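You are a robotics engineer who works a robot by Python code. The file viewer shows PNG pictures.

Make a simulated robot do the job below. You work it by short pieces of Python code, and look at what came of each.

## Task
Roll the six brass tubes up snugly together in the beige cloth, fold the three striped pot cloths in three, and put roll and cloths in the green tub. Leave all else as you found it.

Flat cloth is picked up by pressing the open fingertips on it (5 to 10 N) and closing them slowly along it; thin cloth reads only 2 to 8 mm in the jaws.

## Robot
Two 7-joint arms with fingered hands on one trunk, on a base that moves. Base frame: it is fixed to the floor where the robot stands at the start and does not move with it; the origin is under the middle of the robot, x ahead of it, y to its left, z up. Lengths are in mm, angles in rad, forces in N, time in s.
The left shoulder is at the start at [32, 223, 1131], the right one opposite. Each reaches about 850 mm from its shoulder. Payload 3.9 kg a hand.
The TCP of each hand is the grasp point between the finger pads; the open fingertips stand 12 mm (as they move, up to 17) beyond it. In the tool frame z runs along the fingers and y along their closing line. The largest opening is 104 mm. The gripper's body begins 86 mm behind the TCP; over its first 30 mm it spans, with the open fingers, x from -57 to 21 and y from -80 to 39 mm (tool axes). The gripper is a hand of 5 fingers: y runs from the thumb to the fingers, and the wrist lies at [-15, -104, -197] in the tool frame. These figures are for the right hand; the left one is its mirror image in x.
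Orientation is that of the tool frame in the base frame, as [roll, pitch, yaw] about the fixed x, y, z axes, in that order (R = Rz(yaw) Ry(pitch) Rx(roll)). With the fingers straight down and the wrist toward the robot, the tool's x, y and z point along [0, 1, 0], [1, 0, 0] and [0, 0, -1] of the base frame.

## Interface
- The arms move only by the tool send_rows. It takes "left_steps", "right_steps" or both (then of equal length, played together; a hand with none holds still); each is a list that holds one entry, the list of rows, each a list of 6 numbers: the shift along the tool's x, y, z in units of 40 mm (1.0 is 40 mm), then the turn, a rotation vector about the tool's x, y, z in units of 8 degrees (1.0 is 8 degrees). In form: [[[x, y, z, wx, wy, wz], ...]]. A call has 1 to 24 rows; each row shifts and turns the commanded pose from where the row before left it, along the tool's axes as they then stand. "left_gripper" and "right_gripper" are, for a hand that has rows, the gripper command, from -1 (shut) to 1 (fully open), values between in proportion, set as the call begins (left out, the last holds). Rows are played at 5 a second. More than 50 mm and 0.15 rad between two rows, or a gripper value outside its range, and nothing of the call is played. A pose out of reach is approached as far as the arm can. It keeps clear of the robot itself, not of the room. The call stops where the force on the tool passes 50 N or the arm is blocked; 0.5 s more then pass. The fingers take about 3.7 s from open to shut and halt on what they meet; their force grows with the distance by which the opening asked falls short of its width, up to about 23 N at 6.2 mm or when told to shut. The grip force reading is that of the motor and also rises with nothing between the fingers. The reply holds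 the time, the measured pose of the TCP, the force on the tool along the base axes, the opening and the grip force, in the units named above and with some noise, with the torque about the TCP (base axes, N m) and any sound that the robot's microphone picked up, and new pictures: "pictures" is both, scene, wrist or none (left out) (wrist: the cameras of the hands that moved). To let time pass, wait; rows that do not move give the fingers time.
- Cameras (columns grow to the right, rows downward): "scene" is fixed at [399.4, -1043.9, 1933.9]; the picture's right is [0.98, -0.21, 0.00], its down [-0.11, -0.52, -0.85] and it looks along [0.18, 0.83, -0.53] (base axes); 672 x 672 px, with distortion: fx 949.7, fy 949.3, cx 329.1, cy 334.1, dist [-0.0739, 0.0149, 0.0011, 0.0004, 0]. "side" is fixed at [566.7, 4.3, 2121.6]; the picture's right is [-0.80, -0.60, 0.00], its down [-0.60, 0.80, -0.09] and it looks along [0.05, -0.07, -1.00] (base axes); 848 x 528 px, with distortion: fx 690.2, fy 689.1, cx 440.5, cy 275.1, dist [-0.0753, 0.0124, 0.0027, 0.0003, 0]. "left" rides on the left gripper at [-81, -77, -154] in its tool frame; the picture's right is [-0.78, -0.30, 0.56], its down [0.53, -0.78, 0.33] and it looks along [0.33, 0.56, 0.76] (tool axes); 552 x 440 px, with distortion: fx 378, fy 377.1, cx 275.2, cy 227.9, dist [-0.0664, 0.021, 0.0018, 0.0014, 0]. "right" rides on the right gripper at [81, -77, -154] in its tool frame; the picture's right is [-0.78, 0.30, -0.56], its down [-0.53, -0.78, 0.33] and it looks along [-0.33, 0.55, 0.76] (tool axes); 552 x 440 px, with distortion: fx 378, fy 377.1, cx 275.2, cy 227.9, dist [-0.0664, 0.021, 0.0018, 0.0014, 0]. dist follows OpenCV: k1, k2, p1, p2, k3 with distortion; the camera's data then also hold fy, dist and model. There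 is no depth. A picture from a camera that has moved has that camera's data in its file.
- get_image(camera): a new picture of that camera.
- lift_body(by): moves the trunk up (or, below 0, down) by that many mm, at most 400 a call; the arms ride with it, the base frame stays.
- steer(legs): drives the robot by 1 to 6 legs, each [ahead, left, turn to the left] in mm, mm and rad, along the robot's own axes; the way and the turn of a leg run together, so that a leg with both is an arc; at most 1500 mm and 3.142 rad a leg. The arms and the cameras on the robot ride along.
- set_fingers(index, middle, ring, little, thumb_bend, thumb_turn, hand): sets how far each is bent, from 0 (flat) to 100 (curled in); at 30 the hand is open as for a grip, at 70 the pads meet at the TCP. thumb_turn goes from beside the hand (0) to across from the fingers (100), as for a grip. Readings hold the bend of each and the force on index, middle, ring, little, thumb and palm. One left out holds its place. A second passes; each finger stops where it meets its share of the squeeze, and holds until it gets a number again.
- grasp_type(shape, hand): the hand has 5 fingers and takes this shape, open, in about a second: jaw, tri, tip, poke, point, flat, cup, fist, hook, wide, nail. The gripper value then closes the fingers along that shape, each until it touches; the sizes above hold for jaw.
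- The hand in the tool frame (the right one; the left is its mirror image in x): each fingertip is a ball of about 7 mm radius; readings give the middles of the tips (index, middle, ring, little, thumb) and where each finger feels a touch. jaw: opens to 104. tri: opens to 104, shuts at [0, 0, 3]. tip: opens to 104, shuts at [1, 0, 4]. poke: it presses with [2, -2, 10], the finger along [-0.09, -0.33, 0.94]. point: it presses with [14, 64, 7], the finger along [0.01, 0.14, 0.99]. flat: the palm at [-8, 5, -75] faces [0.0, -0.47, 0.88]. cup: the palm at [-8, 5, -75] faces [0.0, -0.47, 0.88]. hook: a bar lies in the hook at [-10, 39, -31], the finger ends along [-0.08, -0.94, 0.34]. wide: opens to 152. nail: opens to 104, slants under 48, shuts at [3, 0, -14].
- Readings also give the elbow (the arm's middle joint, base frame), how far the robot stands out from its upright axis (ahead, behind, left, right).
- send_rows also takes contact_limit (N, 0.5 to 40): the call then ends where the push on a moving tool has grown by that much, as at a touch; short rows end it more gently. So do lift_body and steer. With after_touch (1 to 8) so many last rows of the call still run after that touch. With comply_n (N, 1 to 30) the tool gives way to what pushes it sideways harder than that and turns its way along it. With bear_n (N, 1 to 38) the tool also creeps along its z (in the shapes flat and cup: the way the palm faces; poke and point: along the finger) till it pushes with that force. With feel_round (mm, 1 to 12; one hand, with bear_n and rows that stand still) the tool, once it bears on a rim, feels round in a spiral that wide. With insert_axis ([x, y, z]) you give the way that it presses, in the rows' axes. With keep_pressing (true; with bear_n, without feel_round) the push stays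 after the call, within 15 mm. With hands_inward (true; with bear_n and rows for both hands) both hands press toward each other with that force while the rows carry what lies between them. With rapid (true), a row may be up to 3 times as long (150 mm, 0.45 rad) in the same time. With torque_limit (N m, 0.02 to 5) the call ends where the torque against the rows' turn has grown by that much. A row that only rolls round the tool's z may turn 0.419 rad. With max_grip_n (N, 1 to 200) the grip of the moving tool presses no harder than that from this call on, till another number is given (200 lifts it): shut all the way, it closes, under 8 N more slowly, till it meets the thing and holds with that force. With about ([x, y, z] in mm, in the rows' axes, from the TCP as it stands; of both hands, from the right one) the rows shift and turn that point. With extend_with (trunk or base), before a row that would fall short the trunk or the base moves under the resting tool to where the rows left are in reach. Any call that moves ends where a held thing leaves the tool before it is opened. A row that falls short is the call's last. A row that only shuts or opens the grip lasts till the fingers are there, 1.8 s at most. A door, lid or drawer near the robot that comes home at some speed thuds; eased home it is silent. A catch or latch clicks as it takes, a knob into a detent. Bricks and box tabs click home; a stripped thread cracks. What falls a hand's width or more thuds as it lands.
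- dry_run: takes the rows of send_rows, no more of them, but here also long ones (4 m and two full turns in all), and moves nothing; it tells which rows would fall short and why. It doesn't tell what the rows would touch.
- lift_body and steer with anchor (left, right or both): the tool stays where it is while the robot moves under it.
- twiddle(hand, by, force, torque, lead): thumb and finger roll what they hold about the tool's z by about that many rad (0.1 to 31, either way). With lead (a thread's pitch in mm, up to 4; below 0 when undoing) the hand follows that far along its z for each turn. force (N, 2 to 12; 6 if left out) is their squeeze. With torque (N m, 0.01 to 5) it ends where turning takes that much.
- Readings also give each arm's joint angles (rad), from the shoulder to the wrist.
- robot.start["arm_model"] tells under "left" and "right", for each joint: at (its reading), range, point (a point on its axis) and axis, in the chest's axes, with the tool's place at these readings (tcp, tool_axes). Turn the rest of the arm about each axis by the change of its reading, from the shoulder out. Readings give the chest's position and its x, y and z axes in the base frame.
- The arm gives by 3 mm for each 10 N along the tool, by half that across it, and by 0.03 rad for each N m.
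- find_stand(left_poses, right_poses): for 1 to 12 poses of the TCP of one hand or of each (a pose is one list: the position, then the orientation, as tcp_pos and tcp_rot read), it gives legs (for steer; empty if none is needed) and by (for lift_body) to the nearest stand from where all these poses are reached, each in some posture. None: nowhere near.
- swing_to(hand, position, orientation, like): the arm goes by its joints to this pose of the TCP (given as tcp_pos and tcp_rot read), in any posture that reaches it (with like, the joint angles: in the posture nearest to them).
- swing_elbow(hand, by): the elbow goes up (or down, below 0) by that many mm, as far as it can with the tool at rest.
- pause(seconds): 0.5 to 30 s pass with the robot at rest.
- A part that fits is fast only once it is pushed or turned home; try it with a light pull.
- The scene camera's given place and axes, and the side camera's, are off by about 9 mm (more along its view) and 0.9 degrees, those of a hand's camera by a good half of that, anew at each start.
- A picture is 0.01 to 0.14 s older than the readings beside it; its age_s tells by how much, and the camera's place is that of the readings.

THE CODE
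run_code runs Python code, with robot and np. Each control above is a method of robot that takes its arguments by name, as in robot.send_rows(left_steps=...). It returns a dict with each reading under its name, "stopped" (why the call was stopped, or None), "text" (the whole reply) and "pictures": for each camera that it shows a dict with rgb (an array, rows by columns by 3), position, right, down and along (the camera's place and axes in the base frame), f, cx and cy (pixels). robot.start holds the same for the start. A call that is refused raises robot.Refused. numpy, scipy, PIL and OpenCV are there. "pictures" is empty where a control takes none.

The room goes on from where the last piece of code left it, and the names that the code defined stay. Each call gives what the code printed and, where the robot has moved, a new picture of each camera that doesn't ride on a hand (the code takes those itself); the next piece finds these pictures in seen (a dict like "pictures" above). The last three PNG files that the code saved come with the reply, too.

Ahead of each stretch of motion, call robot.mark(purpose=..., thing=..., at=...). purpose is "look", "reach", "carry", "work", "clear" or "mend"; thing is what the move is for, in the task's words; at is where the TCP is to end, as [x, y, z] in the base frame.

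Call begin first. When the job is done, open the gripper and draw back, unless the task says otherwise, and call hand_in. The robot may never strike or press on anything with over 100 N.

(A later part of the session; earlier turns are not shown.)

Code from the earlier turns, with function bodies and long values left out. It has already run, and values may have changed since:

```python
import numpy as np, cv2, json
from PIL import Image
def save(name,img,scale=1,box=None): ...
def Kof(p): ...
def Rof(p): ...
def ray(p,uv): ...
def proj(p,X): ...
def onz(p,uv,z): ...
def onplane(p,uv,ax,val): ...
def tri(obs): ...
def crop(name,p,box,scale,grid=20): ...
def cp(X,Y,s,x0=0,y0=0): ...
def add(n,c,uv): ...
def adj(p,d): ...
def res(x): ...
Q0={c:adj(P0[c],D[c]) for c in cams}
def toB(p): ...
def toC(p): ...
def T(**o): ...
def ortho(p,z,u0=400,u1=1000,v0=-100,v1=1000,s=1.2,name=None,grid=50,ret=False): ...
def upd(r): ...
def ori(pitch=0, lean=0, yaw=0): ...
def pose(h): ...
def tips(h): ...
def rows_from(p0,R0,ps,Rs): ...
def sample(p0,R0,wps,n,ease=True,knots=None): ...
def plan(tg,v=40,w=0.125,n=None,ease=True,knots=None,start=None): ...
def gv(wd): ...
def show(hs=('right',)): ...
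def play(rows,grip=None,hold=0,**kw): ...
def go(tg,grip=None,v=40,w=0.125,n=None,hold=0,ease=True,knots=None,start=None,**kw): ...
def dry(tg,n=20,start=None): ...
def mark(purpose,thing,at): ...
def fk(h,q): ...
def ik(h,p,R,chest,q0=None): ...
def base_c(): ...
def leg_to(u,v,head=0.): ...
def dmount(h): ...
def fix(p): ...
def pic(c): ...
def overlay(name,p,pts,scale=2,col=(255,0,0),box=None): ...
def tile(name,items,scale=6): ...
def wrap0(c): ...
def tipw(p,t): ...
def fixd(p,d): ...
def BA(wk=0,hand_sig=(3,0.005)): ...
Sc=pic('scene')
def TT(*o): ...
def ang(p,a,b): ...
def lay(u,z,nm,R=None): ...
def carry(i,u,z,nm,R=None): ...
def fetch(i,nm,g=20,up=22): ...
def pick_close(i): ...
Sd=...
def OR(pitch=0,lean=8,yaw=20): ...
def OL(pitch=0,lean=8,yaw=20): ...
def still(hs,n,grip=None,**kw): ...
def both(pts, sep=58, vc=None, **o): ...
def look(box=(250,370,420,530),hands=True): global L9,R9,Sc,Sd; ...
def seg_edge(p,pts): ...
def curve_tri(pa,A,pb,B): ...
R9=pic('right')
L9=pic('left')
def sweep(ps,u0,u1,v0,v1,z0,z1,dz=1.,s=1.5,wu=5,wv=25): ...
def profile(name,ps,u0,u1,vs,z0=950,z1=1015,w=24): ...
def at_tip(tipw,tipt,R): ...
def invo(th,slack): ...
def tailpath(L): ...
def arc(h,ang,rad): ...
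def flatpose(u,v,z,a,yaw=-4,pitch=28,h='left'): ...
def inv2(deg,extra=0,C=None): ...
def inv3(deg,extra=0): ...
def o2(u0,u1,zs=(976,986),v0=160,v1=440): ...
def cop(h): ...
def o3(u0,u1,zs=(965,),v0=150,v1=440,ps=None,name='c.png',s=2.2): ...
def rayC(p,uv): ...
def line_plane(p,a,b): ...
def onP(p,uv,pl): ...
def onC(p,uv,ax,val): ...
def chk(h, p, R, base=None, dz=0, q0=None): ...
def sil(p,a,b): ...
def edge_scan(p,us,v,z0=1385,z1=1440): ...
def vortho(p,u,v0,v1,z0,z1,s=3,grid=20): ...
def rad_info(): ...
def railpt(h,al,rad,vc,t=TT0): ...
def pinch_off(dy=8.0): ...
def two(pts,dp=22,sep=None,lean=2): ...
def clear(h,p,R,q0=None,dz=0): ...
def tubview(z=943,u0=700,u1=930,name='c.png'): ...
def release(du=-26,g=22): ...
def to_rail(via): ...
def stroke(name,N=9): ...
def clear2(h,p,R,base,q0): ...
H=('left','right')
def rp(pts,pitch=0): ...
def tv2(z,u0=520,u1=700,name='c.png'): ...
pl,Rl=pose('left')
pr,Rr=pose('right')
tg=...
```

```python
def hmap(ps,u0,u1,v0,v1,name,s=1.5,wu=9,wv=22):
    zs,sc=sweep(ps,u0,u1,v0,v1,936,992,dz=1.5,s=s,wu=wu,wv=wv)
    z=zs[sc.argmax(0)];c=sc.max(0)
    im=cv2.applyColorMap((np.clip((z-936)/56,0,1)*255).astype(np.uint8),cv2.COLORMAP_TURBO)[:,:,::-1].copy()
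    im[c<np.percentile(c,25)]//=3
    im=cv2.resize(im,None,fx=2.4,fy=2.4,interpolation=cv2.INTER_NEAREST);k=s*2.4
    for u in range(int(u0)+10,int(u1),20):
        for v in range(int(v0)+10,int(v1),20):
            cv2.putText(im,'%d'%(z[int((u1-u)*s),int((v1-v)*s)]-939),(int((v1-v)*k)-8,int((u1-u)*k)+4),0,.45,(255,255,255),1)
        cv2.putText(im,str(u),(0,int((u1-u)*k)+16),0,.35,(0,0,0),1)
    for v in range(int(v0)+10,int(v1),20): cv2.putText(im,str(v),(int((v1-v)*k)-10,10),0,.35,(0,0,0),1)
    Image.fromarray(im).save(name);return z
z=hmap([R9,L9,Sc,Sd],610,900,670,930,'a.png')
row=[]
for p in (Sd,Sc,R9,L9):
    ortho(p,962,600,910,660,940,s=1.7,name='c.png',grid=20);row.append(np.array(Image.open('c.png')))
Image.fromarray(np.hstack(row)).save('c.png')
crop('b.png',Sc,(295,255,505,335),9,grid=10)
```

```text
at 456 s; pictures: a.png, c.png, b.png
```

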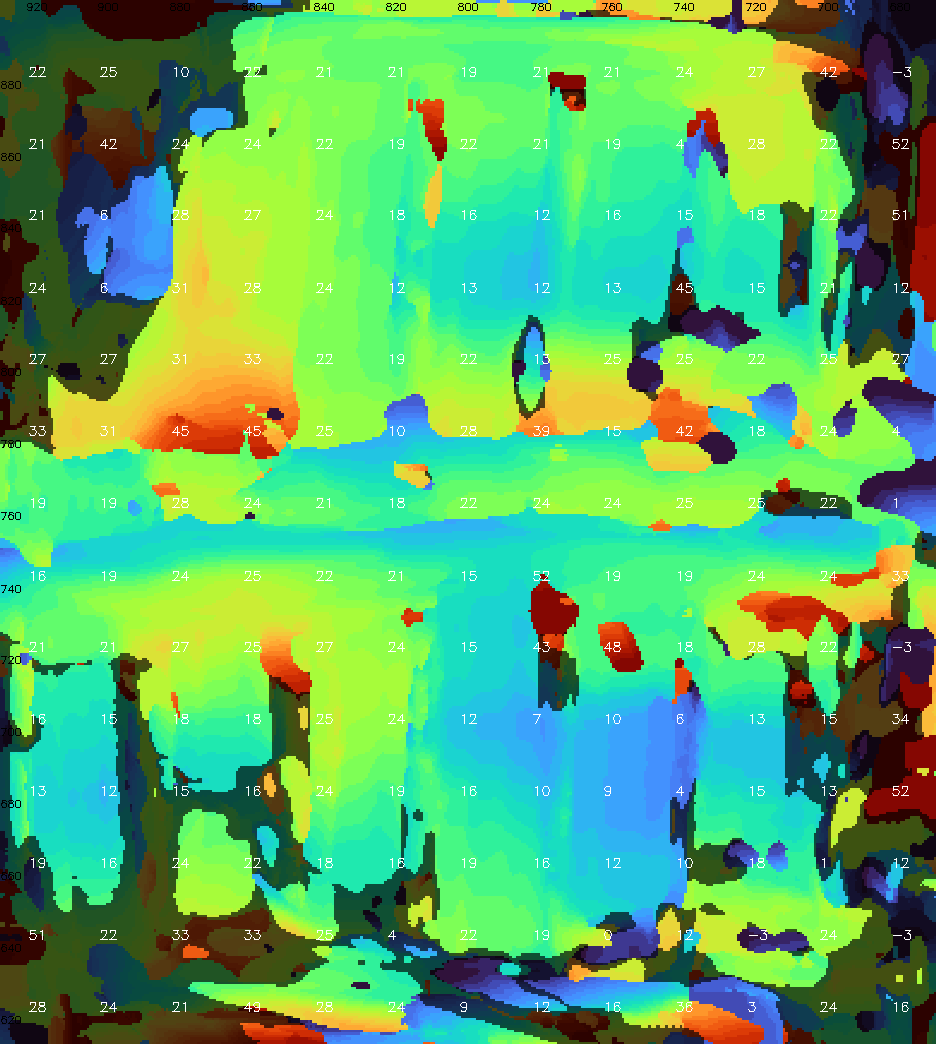

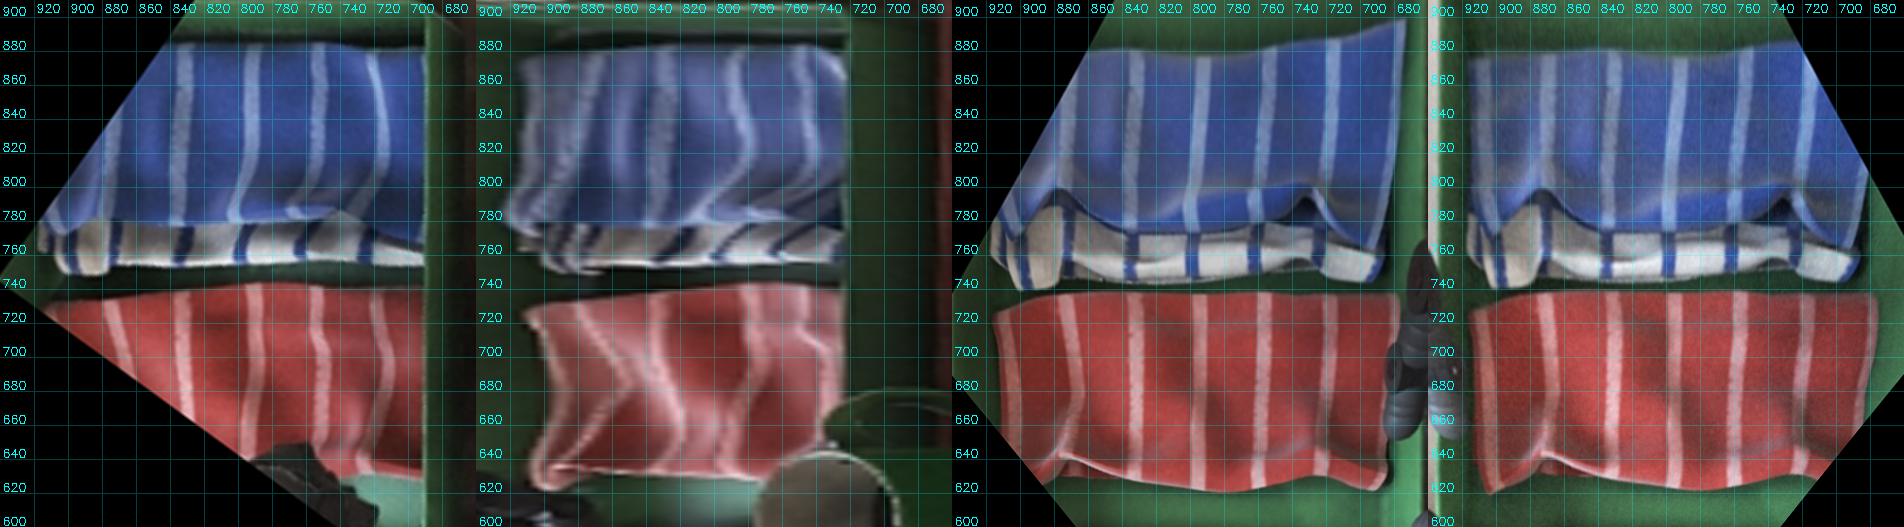

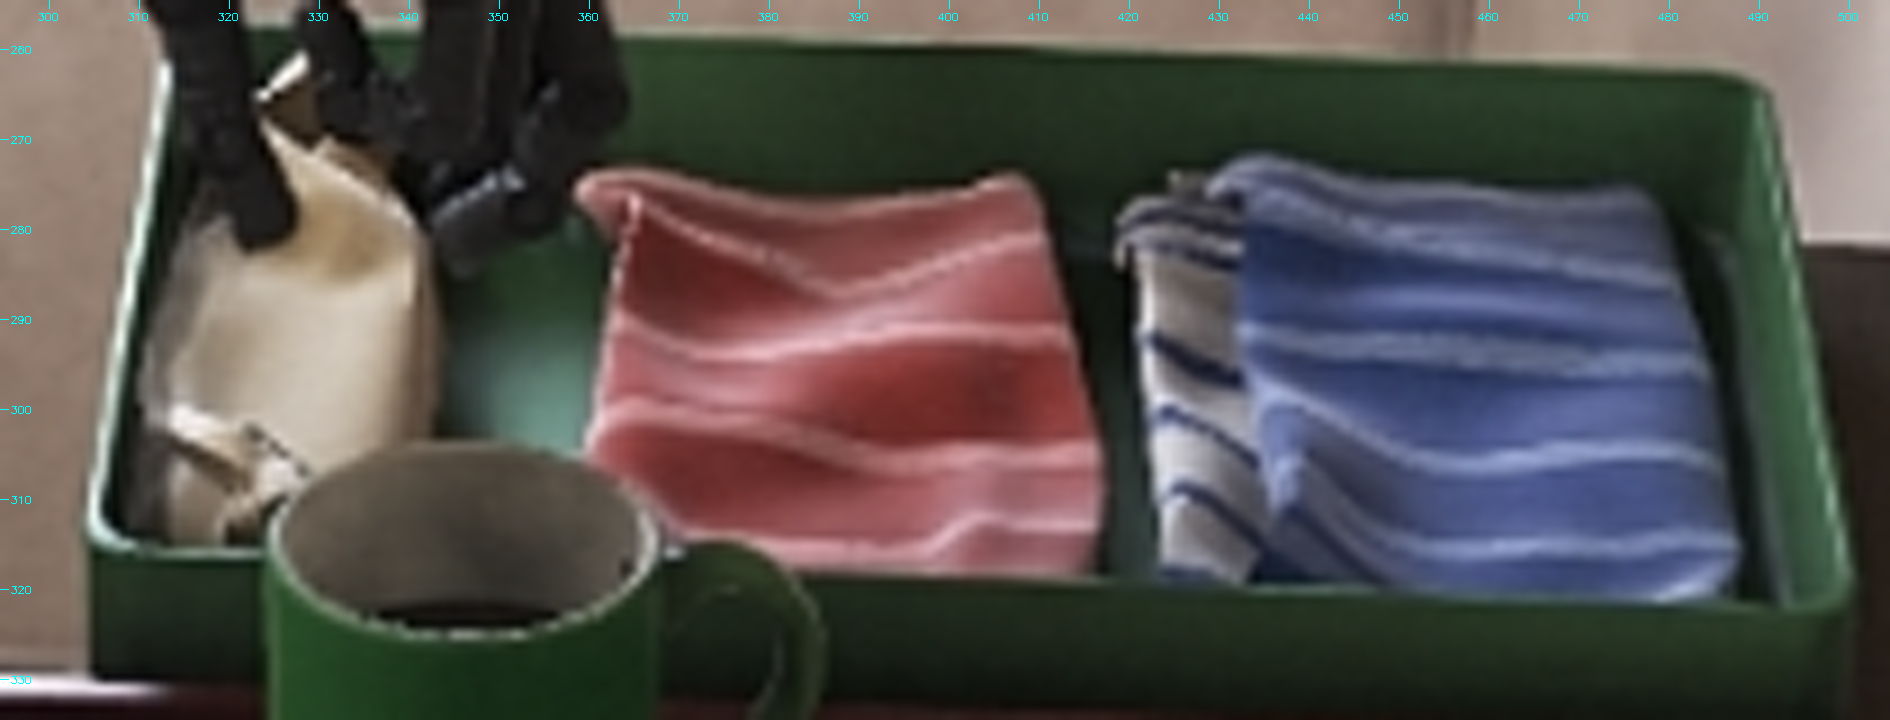

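```python
mark('work','red striped pot cloth: press the fold flat',[632,872,955])
RP=OL(0,0,0)
tg={'left':[([615,880,1040],RP),([632,871,985],RP),([632,871,968],RP)],'right':[([565,690,1130],OR(0,2,3)),([530,600,1175],OR(0,2,3)),([500,500,1180],OR(0,2,3))]}
dry(tg,n=10)
go(tg,grip={'left':16,'right':60},v=30)
go({'left':[([632,871,950],RP)]},n=4,ease=False,contact_limit=4)
show(H)
mark('work','blue striped pot cloth: press the fold flat',[779,872,960])
go({'left':[([634,871,1005],RP),([705,871,1025],RP),([779,871,1005],RP)]},v=30)
show(['left'])
look((295,220,505,345))
```

```text
every row is in reach
left fingertips at the last pose, as now bent (base frame): [[861.0, 654.0, 964.0], [867.0, 671.0, 964.0], [844.0, 694.0, 1023.0], [846.0, 705.0, 1030.0], [824.0, 673.0, 965.0]]
right fingertips at the last pose, as now bent (base frame): [[638.0, 351.0, 1175.0], [634.0, 334.0, 1174.0], [602.0, 322.0, 1233.0], [598.0, 311.0, 1239.0], [596.0, 351.0, 1176.0]]
STOP stopped in row 4 (left hand): the force on the tool changed by as much as was asked; the commanded pose now lies on the row's line, as far along as the tool got
left t 461.0 tcp [632.4 871.  958.6] z [   0.   -0. -100.] y [100.   0.   0.] F [0.4 0.7 2.2] w 16.3 g 0.0 ff [0.0, 0.1, 0.2, 0.1, 0.0, 0.0] elbow [ 287.7 1064.6 1209. ] stopped stopped in row 4 (left hand): the force on the tool changed by as much as was asked; the commanded pose now lies on the row's line, as far along as the tool got
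right t 461.0 tcp [ 499.8  500.6 1178.8] z [   0.    4. -100.] y [100.   5.   1.] F [-0.1  0.2  0. ] w 61.0 g 0.1 ff [0.0, 0.1, 0.0, 0.1, 0.0, 0.0] elbow [ 415.2  174.9 1317. ] stopped stopped in row 4 (left hand): the force on the tool changed by as much as was asked; the commanded pose now lies on the row's line, as far along as the tool got
left t 464.3 tcp [ 778.6  871.  1004.6] z [  -1.    0. -100.] y [100.   0.  -1.] F [0.5 0.4 0.6] w 17.1 g 0.1 ff [0.1, 0.1, 0.0, 0.0, 0.0, 0.0] elbow [ 387.   984.5 1213. ] stopped None
at 464 s; pictures: scene, side, a.png, b.png
```

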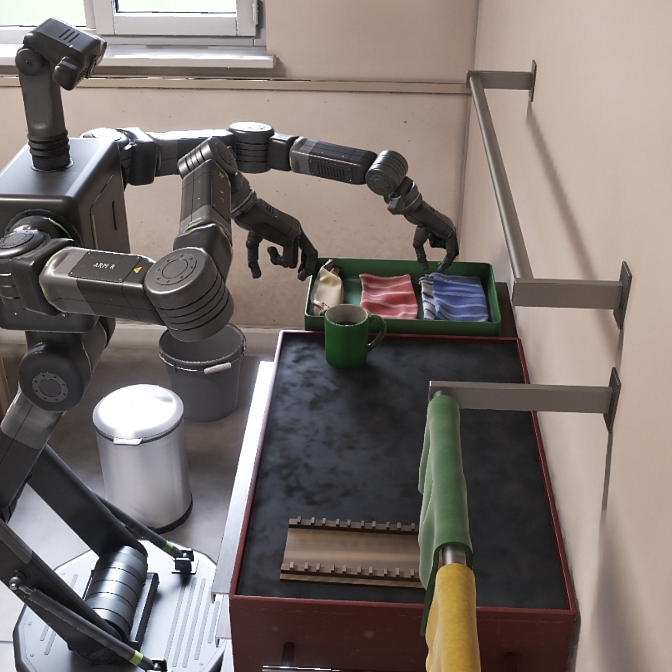

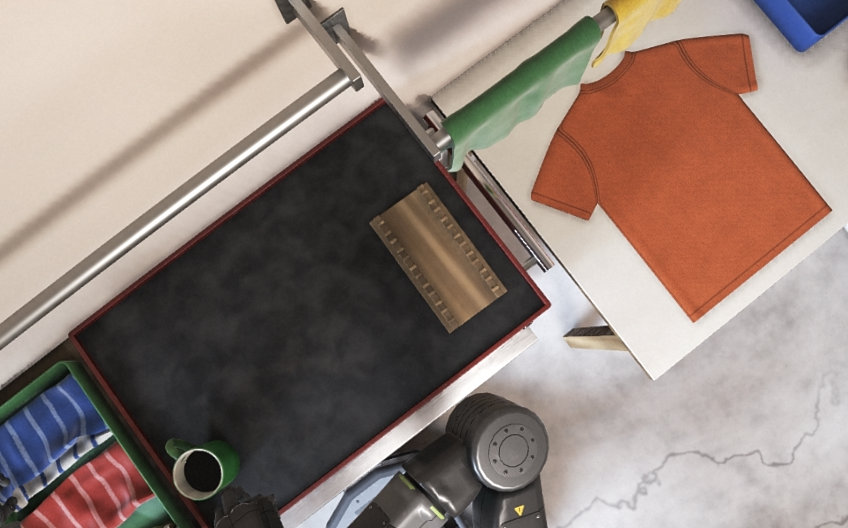

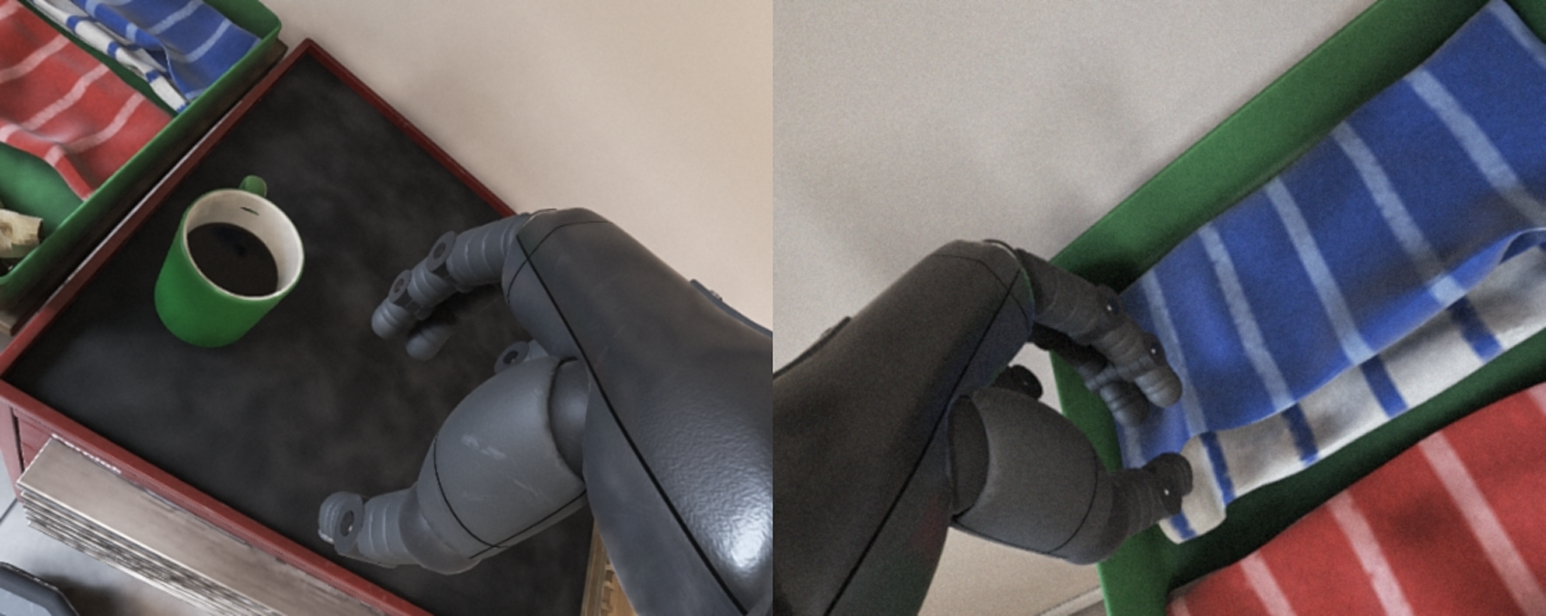

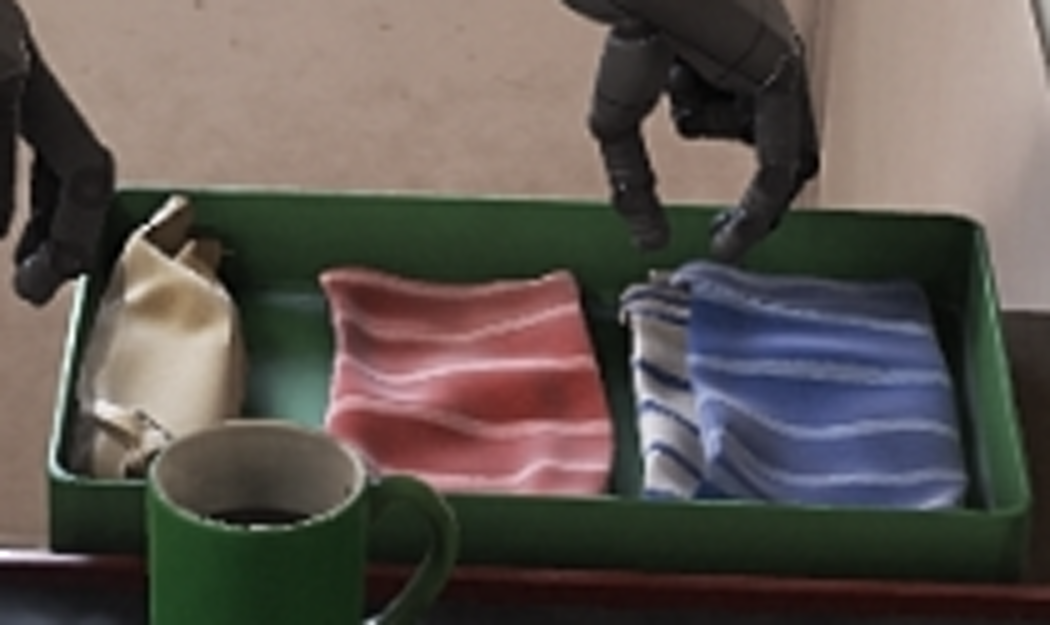

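```python
go({'left':[([779,868,975],RP)]},v=14)
go({'left':[([779,868,955],RP)]},n=4,ease=False,contact_limit=4)
show(['left'])
mark('work','blue striped pot cloth: press the fold flat',[778,742,960])
tg={'left':[([779,866,1000],RP),([779,805,1015],RP),([778,744,1000],RP),([778,742,975],RP)]}
go(tg,v=26)
go({'left':[([778,742,955],RP)]},n=4,ease=False,contact_limit=4)
show(['left'])
mark('clear','blue striped pot cloth',[640,830,1120])
go({'left':[([776,743,1010],RP),([720,790,1085],RP),([640,835,1120],OL(0,2,3))]},grip={'left':60},v=30)
show(H)
look((295,220,505,345))
row=[]
for p in (Sd,Sc,L9):
    ortho(p,958,510,910,660,940,s=2.2,name='c.png',grid=20);row.append(np.array(Image.open('c.png')))
Image.fromarray(np.hstack(row)).save('c.png')
```

```text
STOP stopped in row 4 (left hand): the force on the tool changed by as much as was asked; the commanded pose now lies on the row's line, as far along as the tool got
left t 466.9 tcp [780.  867.5 960.8] z [   1.   -0. -100.] y [100.   0.   1.] F [-0.1  0.9  3.4] w 16.3 g 0.0 ff [0.1, 0.0, 0.0, 0.0, 0.1, 0.0] elbow [ 387.7  978.4 1195. ] stopped stopped in row 4 (left hand): the force on the tool changed by as much as was asked; the commanded pose now lies on the row's line, as far along as the tool got
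STOP stopped in row 4 (left hand): the force on the tool changed by as much as was asked; the commanded pose now lies on the row's line, as far along as the tool got
left t 471.4 tcp [778.  742.  961.2] z [  -0.    0. -100.] y [100.   0.  -0.] F [0.6 0.4 2.4] w 16.2 g 0.0 ff [0.0, 0.0, 0.0, 0.0, 0.0, 0.0] elbow [ 420.8  923.3 1190. ] stopped stopped in row 4 (left hand): the force on the tool changed by as much as was asked; the commanded pose now lies on the row's line, as far along as the tool got
left t 474.4 tcp [ 639.4  836.  1119.6] z [   0.   -4. -100.] y [100.  -6.   0.] F [0.5 0.1 0.5] w 58.3 g 0.0 ff [0.0, 0.0, 0.0, 0.0, 0.0, 0.0] elbow [ 310.7 1056.5 1251. ] stopped None
right t 474.4 tcp [ 499.   500.6 1179.1] z [   0.    4. -100.] y [100.   5.   1.] F [ 0.1  0.  -0.2] w 61.0 g 0.0 ff [0.1, 0.0, 0.0, 0.1, 0.0, 0.0] elbow [ 415.2  174.9 1317. ] stopped None
at 474 s; pictures: scene, side, a.png, b.png, c.png
```

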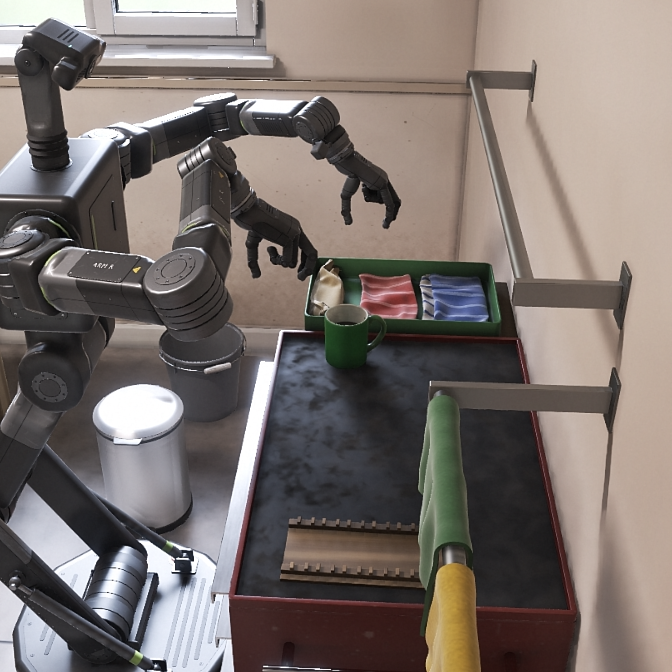

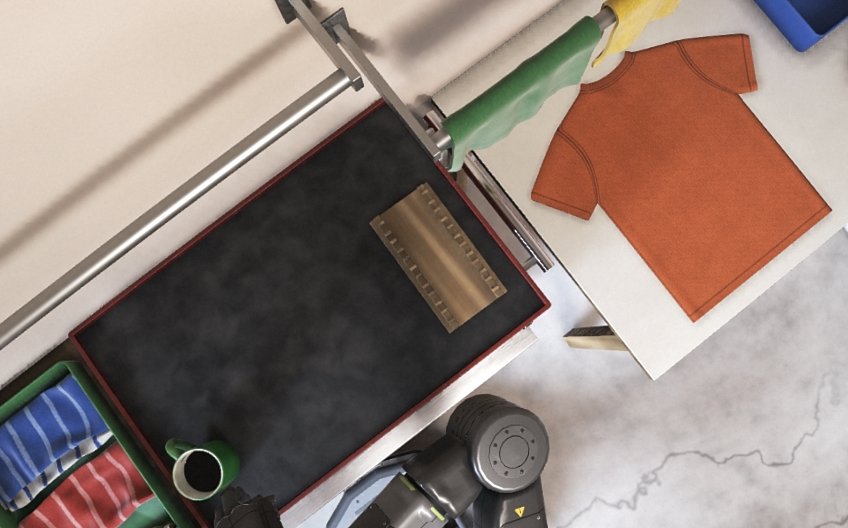

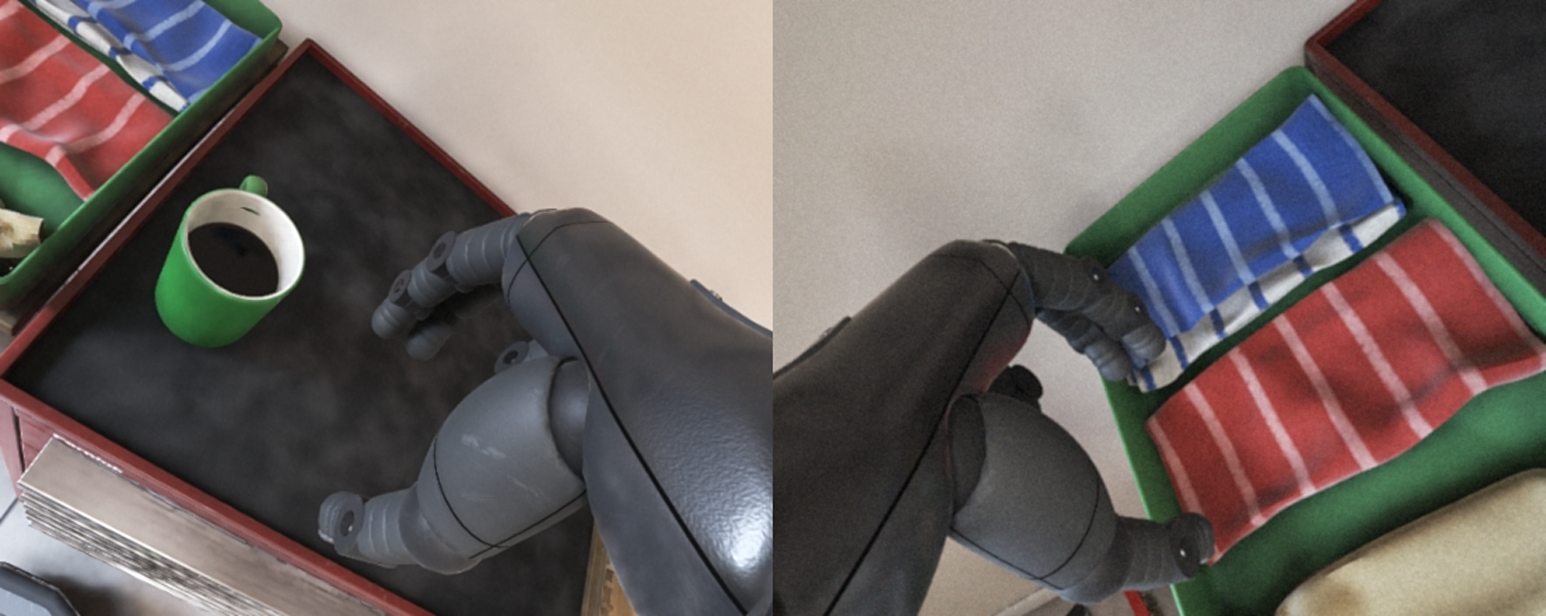

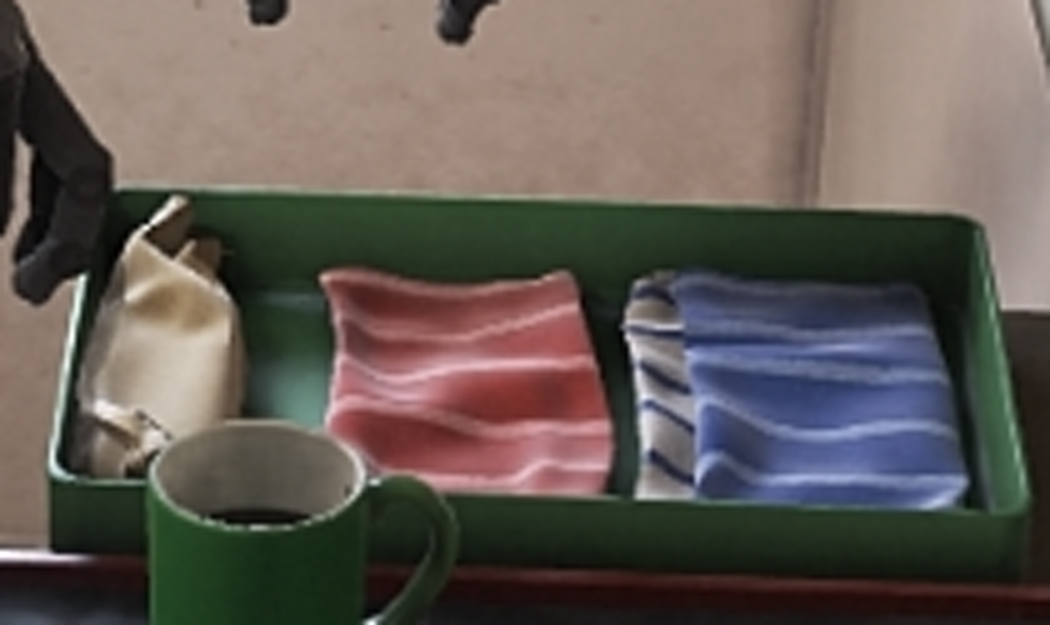

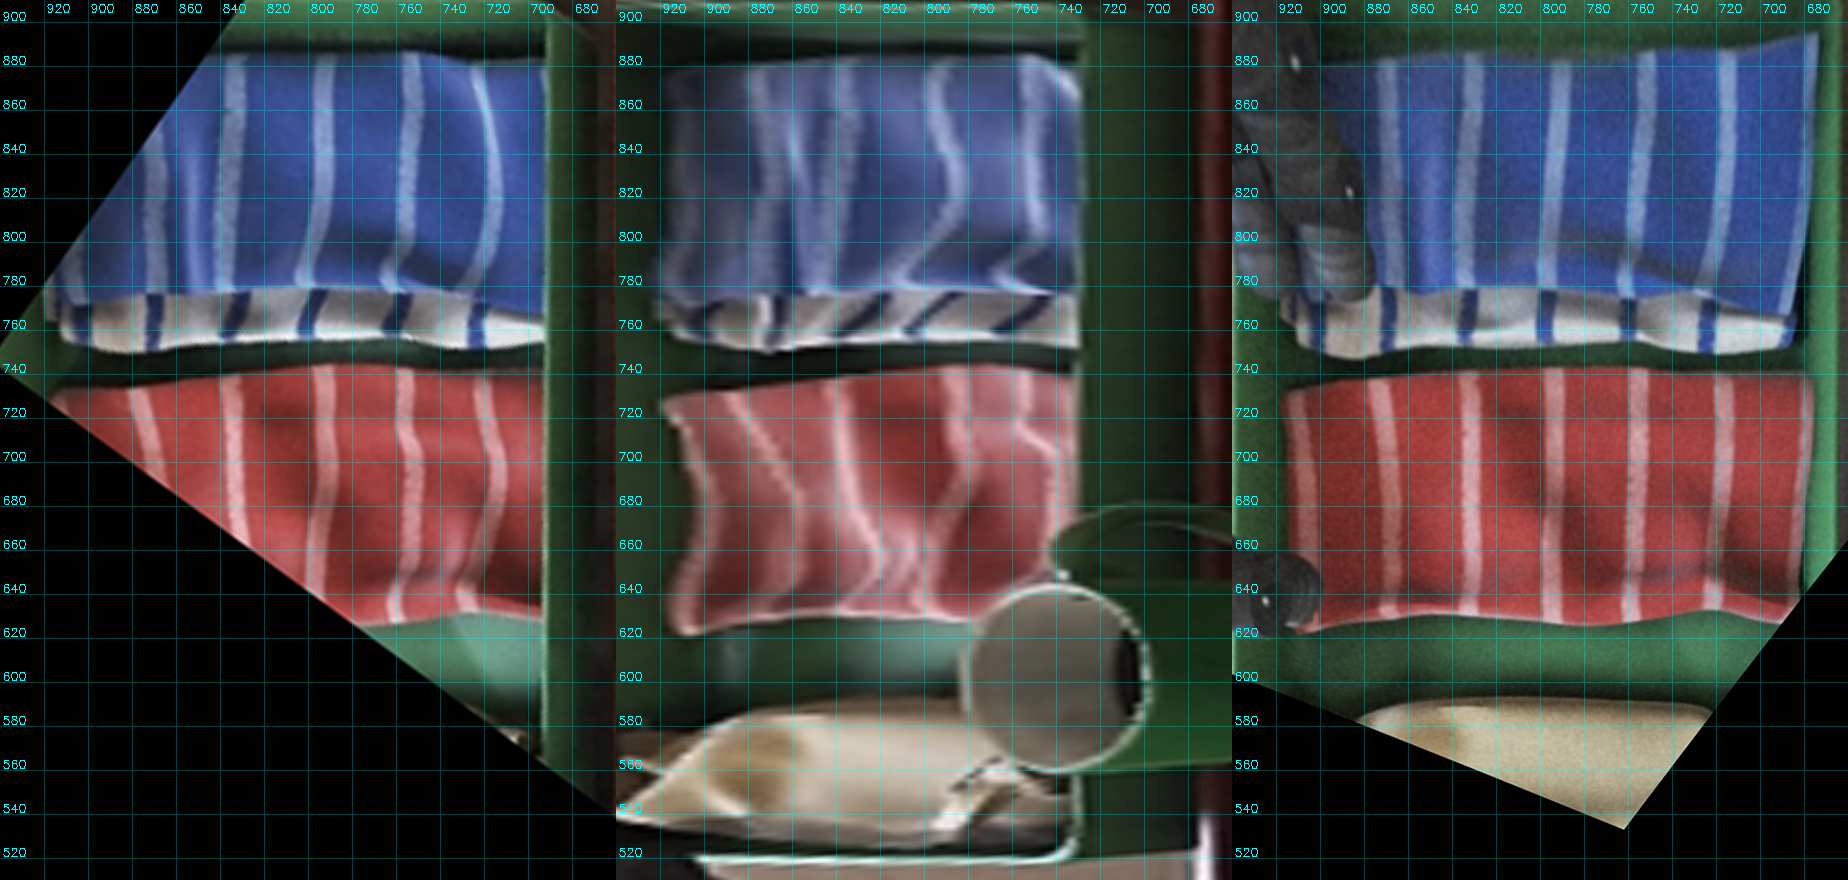

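```python
mark('clear','green tub',[500,860,1180])
tg={'left':[([505,865,1180],OL(0,2,3))],'right':[([485,470,1190],OR(0,2,3))]}
dry(tg,n=6)
go(tg,grip={'left':104,'right':104},v=26,hold=2)
show(H)
look((295,220,505,345))
ortho(L9,965,500,660,660,940,s=4.5,name='c.png',grid=20)
a=np.hstack([Q0['scene']['rgb'],Sc['rgb']]);b=np.hstack([Q0['side']['rgb'],Sd['rgb']])
Image.fromarray(np.vstack([np.pad(a,((0,0),(0,b.shape[1]-a.shape[1]),(0,0))),b])).save('b.png')
```

```text
every row is in reach
left fingertips at the last pose, as now bent (base frame): [[753.0, 675.0, 1177.0], [759.0, 692.0, 1177.0], [723.0, 723.0, 1235.0], [726.0, 735.0, 1241.0], [685.0, 707.0, 1178.0]]
right fingertips at the last pose, as now bent (base frame): [[632.0, 322.0, 1186.0], [629.0, 305.0, 1185.0], [581.0, 297.0, 1244.0], [577.0, 286.0, 1250.0], [557.0, 330.0, 1187.0]]
left t 476.7 tcp [ 505.2  864.9 1181.1] z [  -1.   -3. -100.] y [100.  -5.  -0.] F [0.7 0.2 0.4] w 98.8 g 0.1 ff [0.0, 0.0, 0.1, 0.1, 0.0, 0.0] elbow [ 210.7 1098.  1270. ] stopped None
right t 476.7 tcp [ 485.   470.  1189.8] z [  -1.    4. -100.] y [100.   5.  -0.] F [0.1 0.3 0. ] w 97.2 g 0.1 ff [0.0, 0.1, 0.0, 0.0, 0.0, 0.0] elbow [ 397.   146.9 1317. ] stopped None
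at 477 s; pictures: scene, side, a.png, c.png, b.png
```

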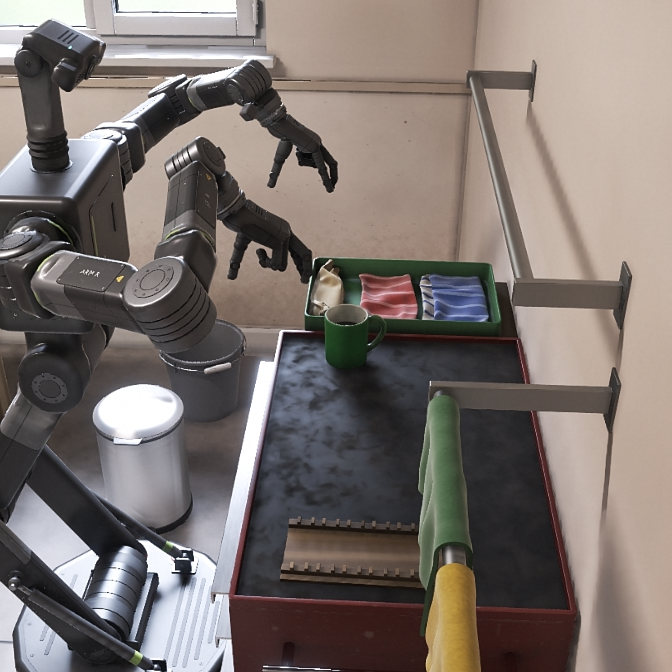

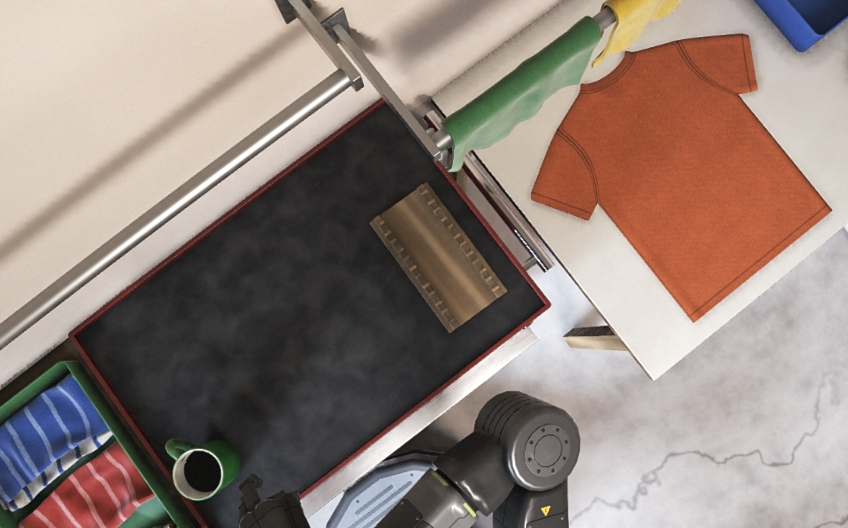

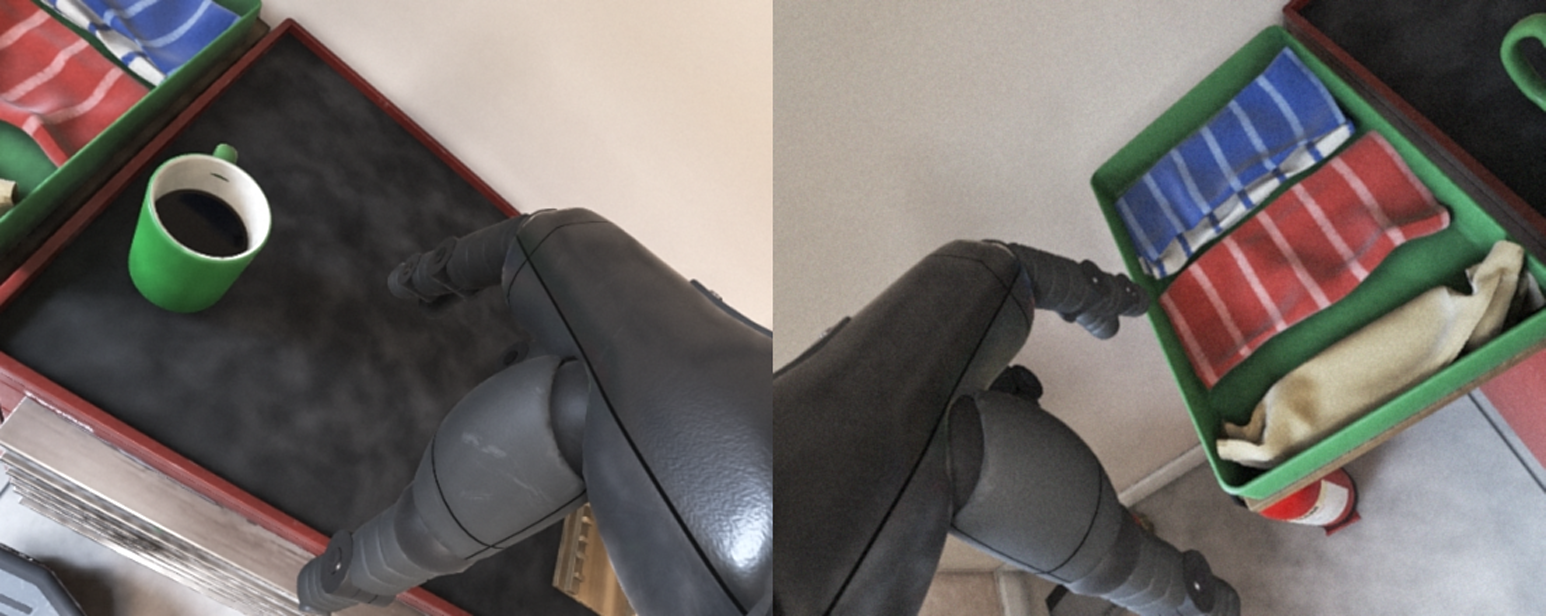

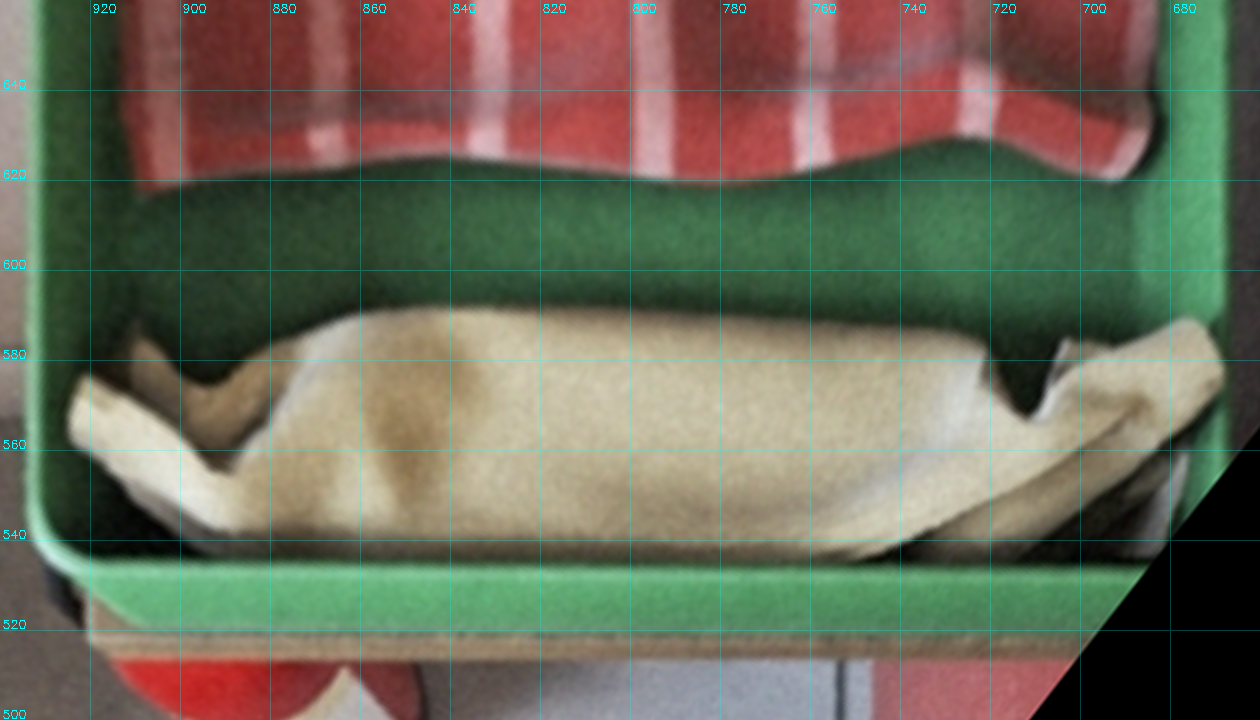

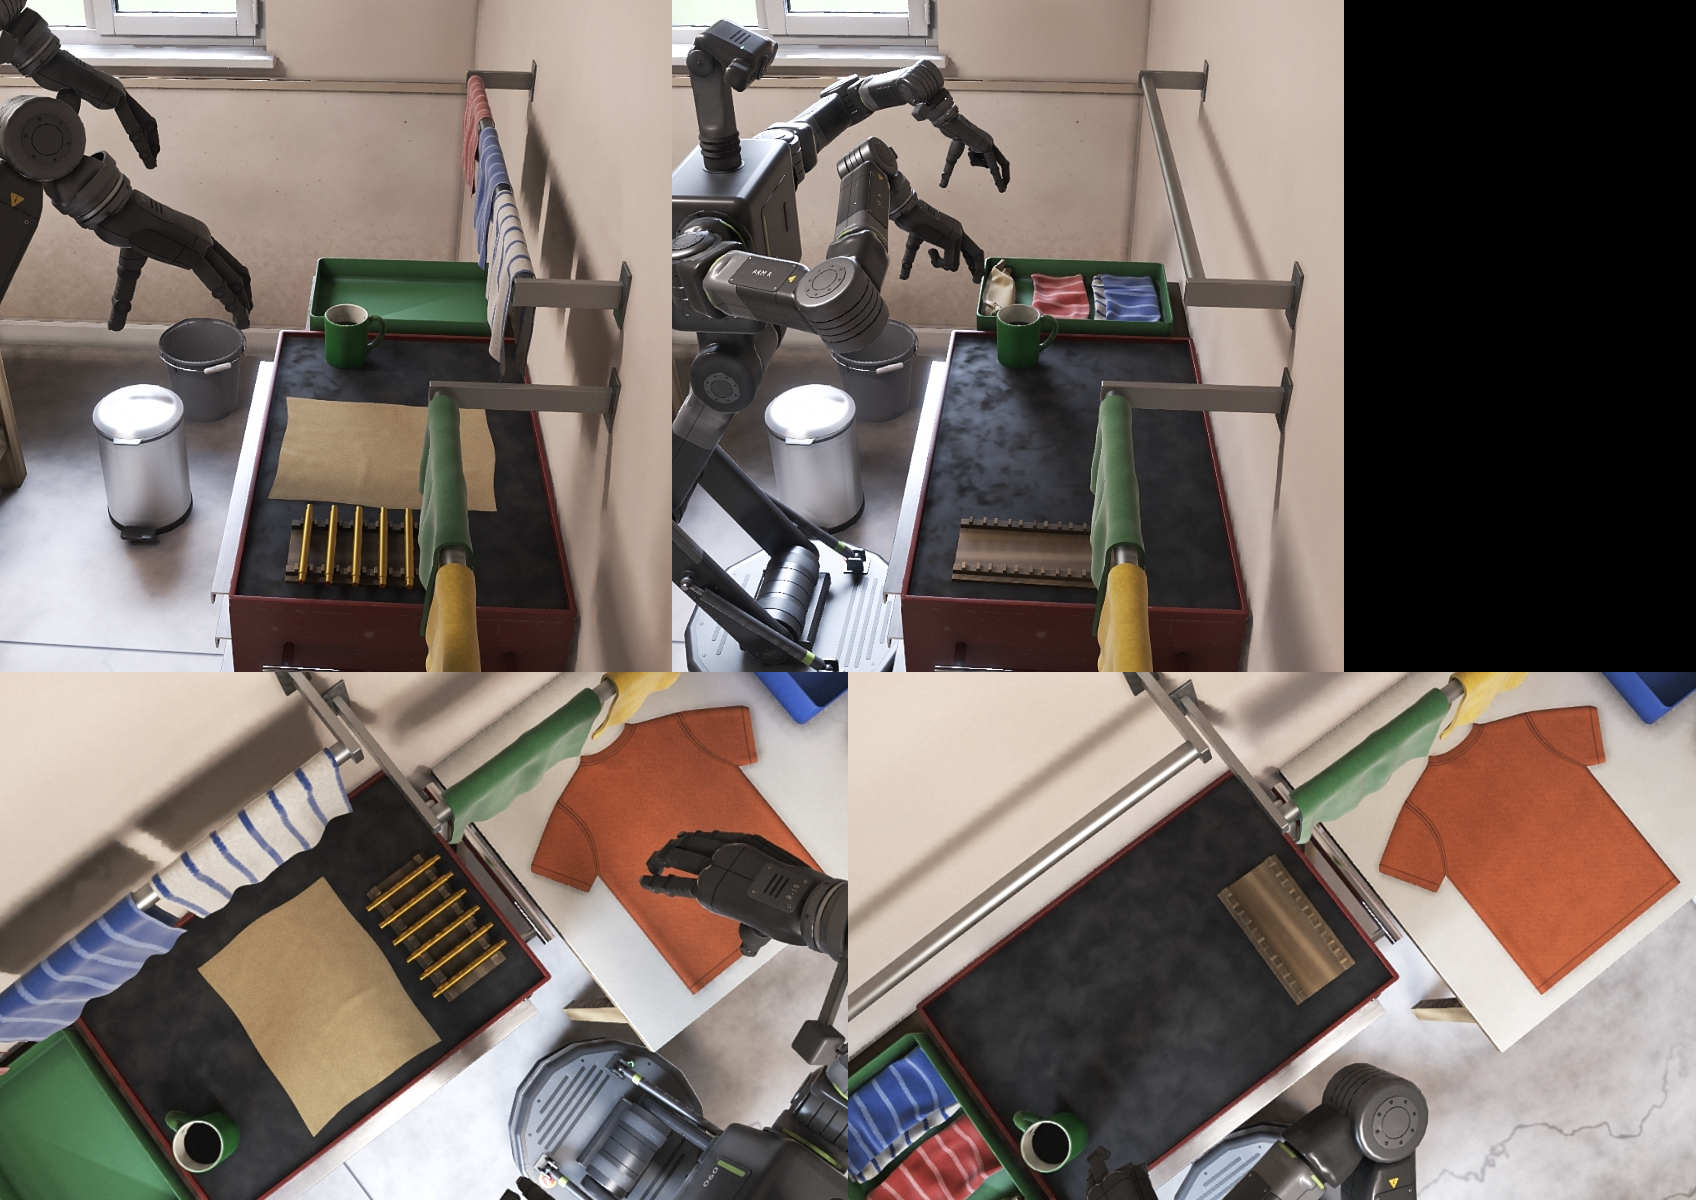

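```python
ims=[]
for p in (Q0['side'],Sd):
    ortho(p,972,520,800,0,170,s=3,name='c.png',grid=20);ims.append(np.array(Image.open('c.png')))
Image.fromarray(np.hstack(ims)).save('a.png')
ims=[]
for p in (Q0['scene'],Sc):
    ortho(p,990,500,700,650,950,s=3,name='c.png',grid=20);ims.append(np.array(Image.open('c.png')))
Image.fromarray(np.hstack(ims)).save('c.png')
```

```text
at 477 s; pictures: a.png, c.png
```

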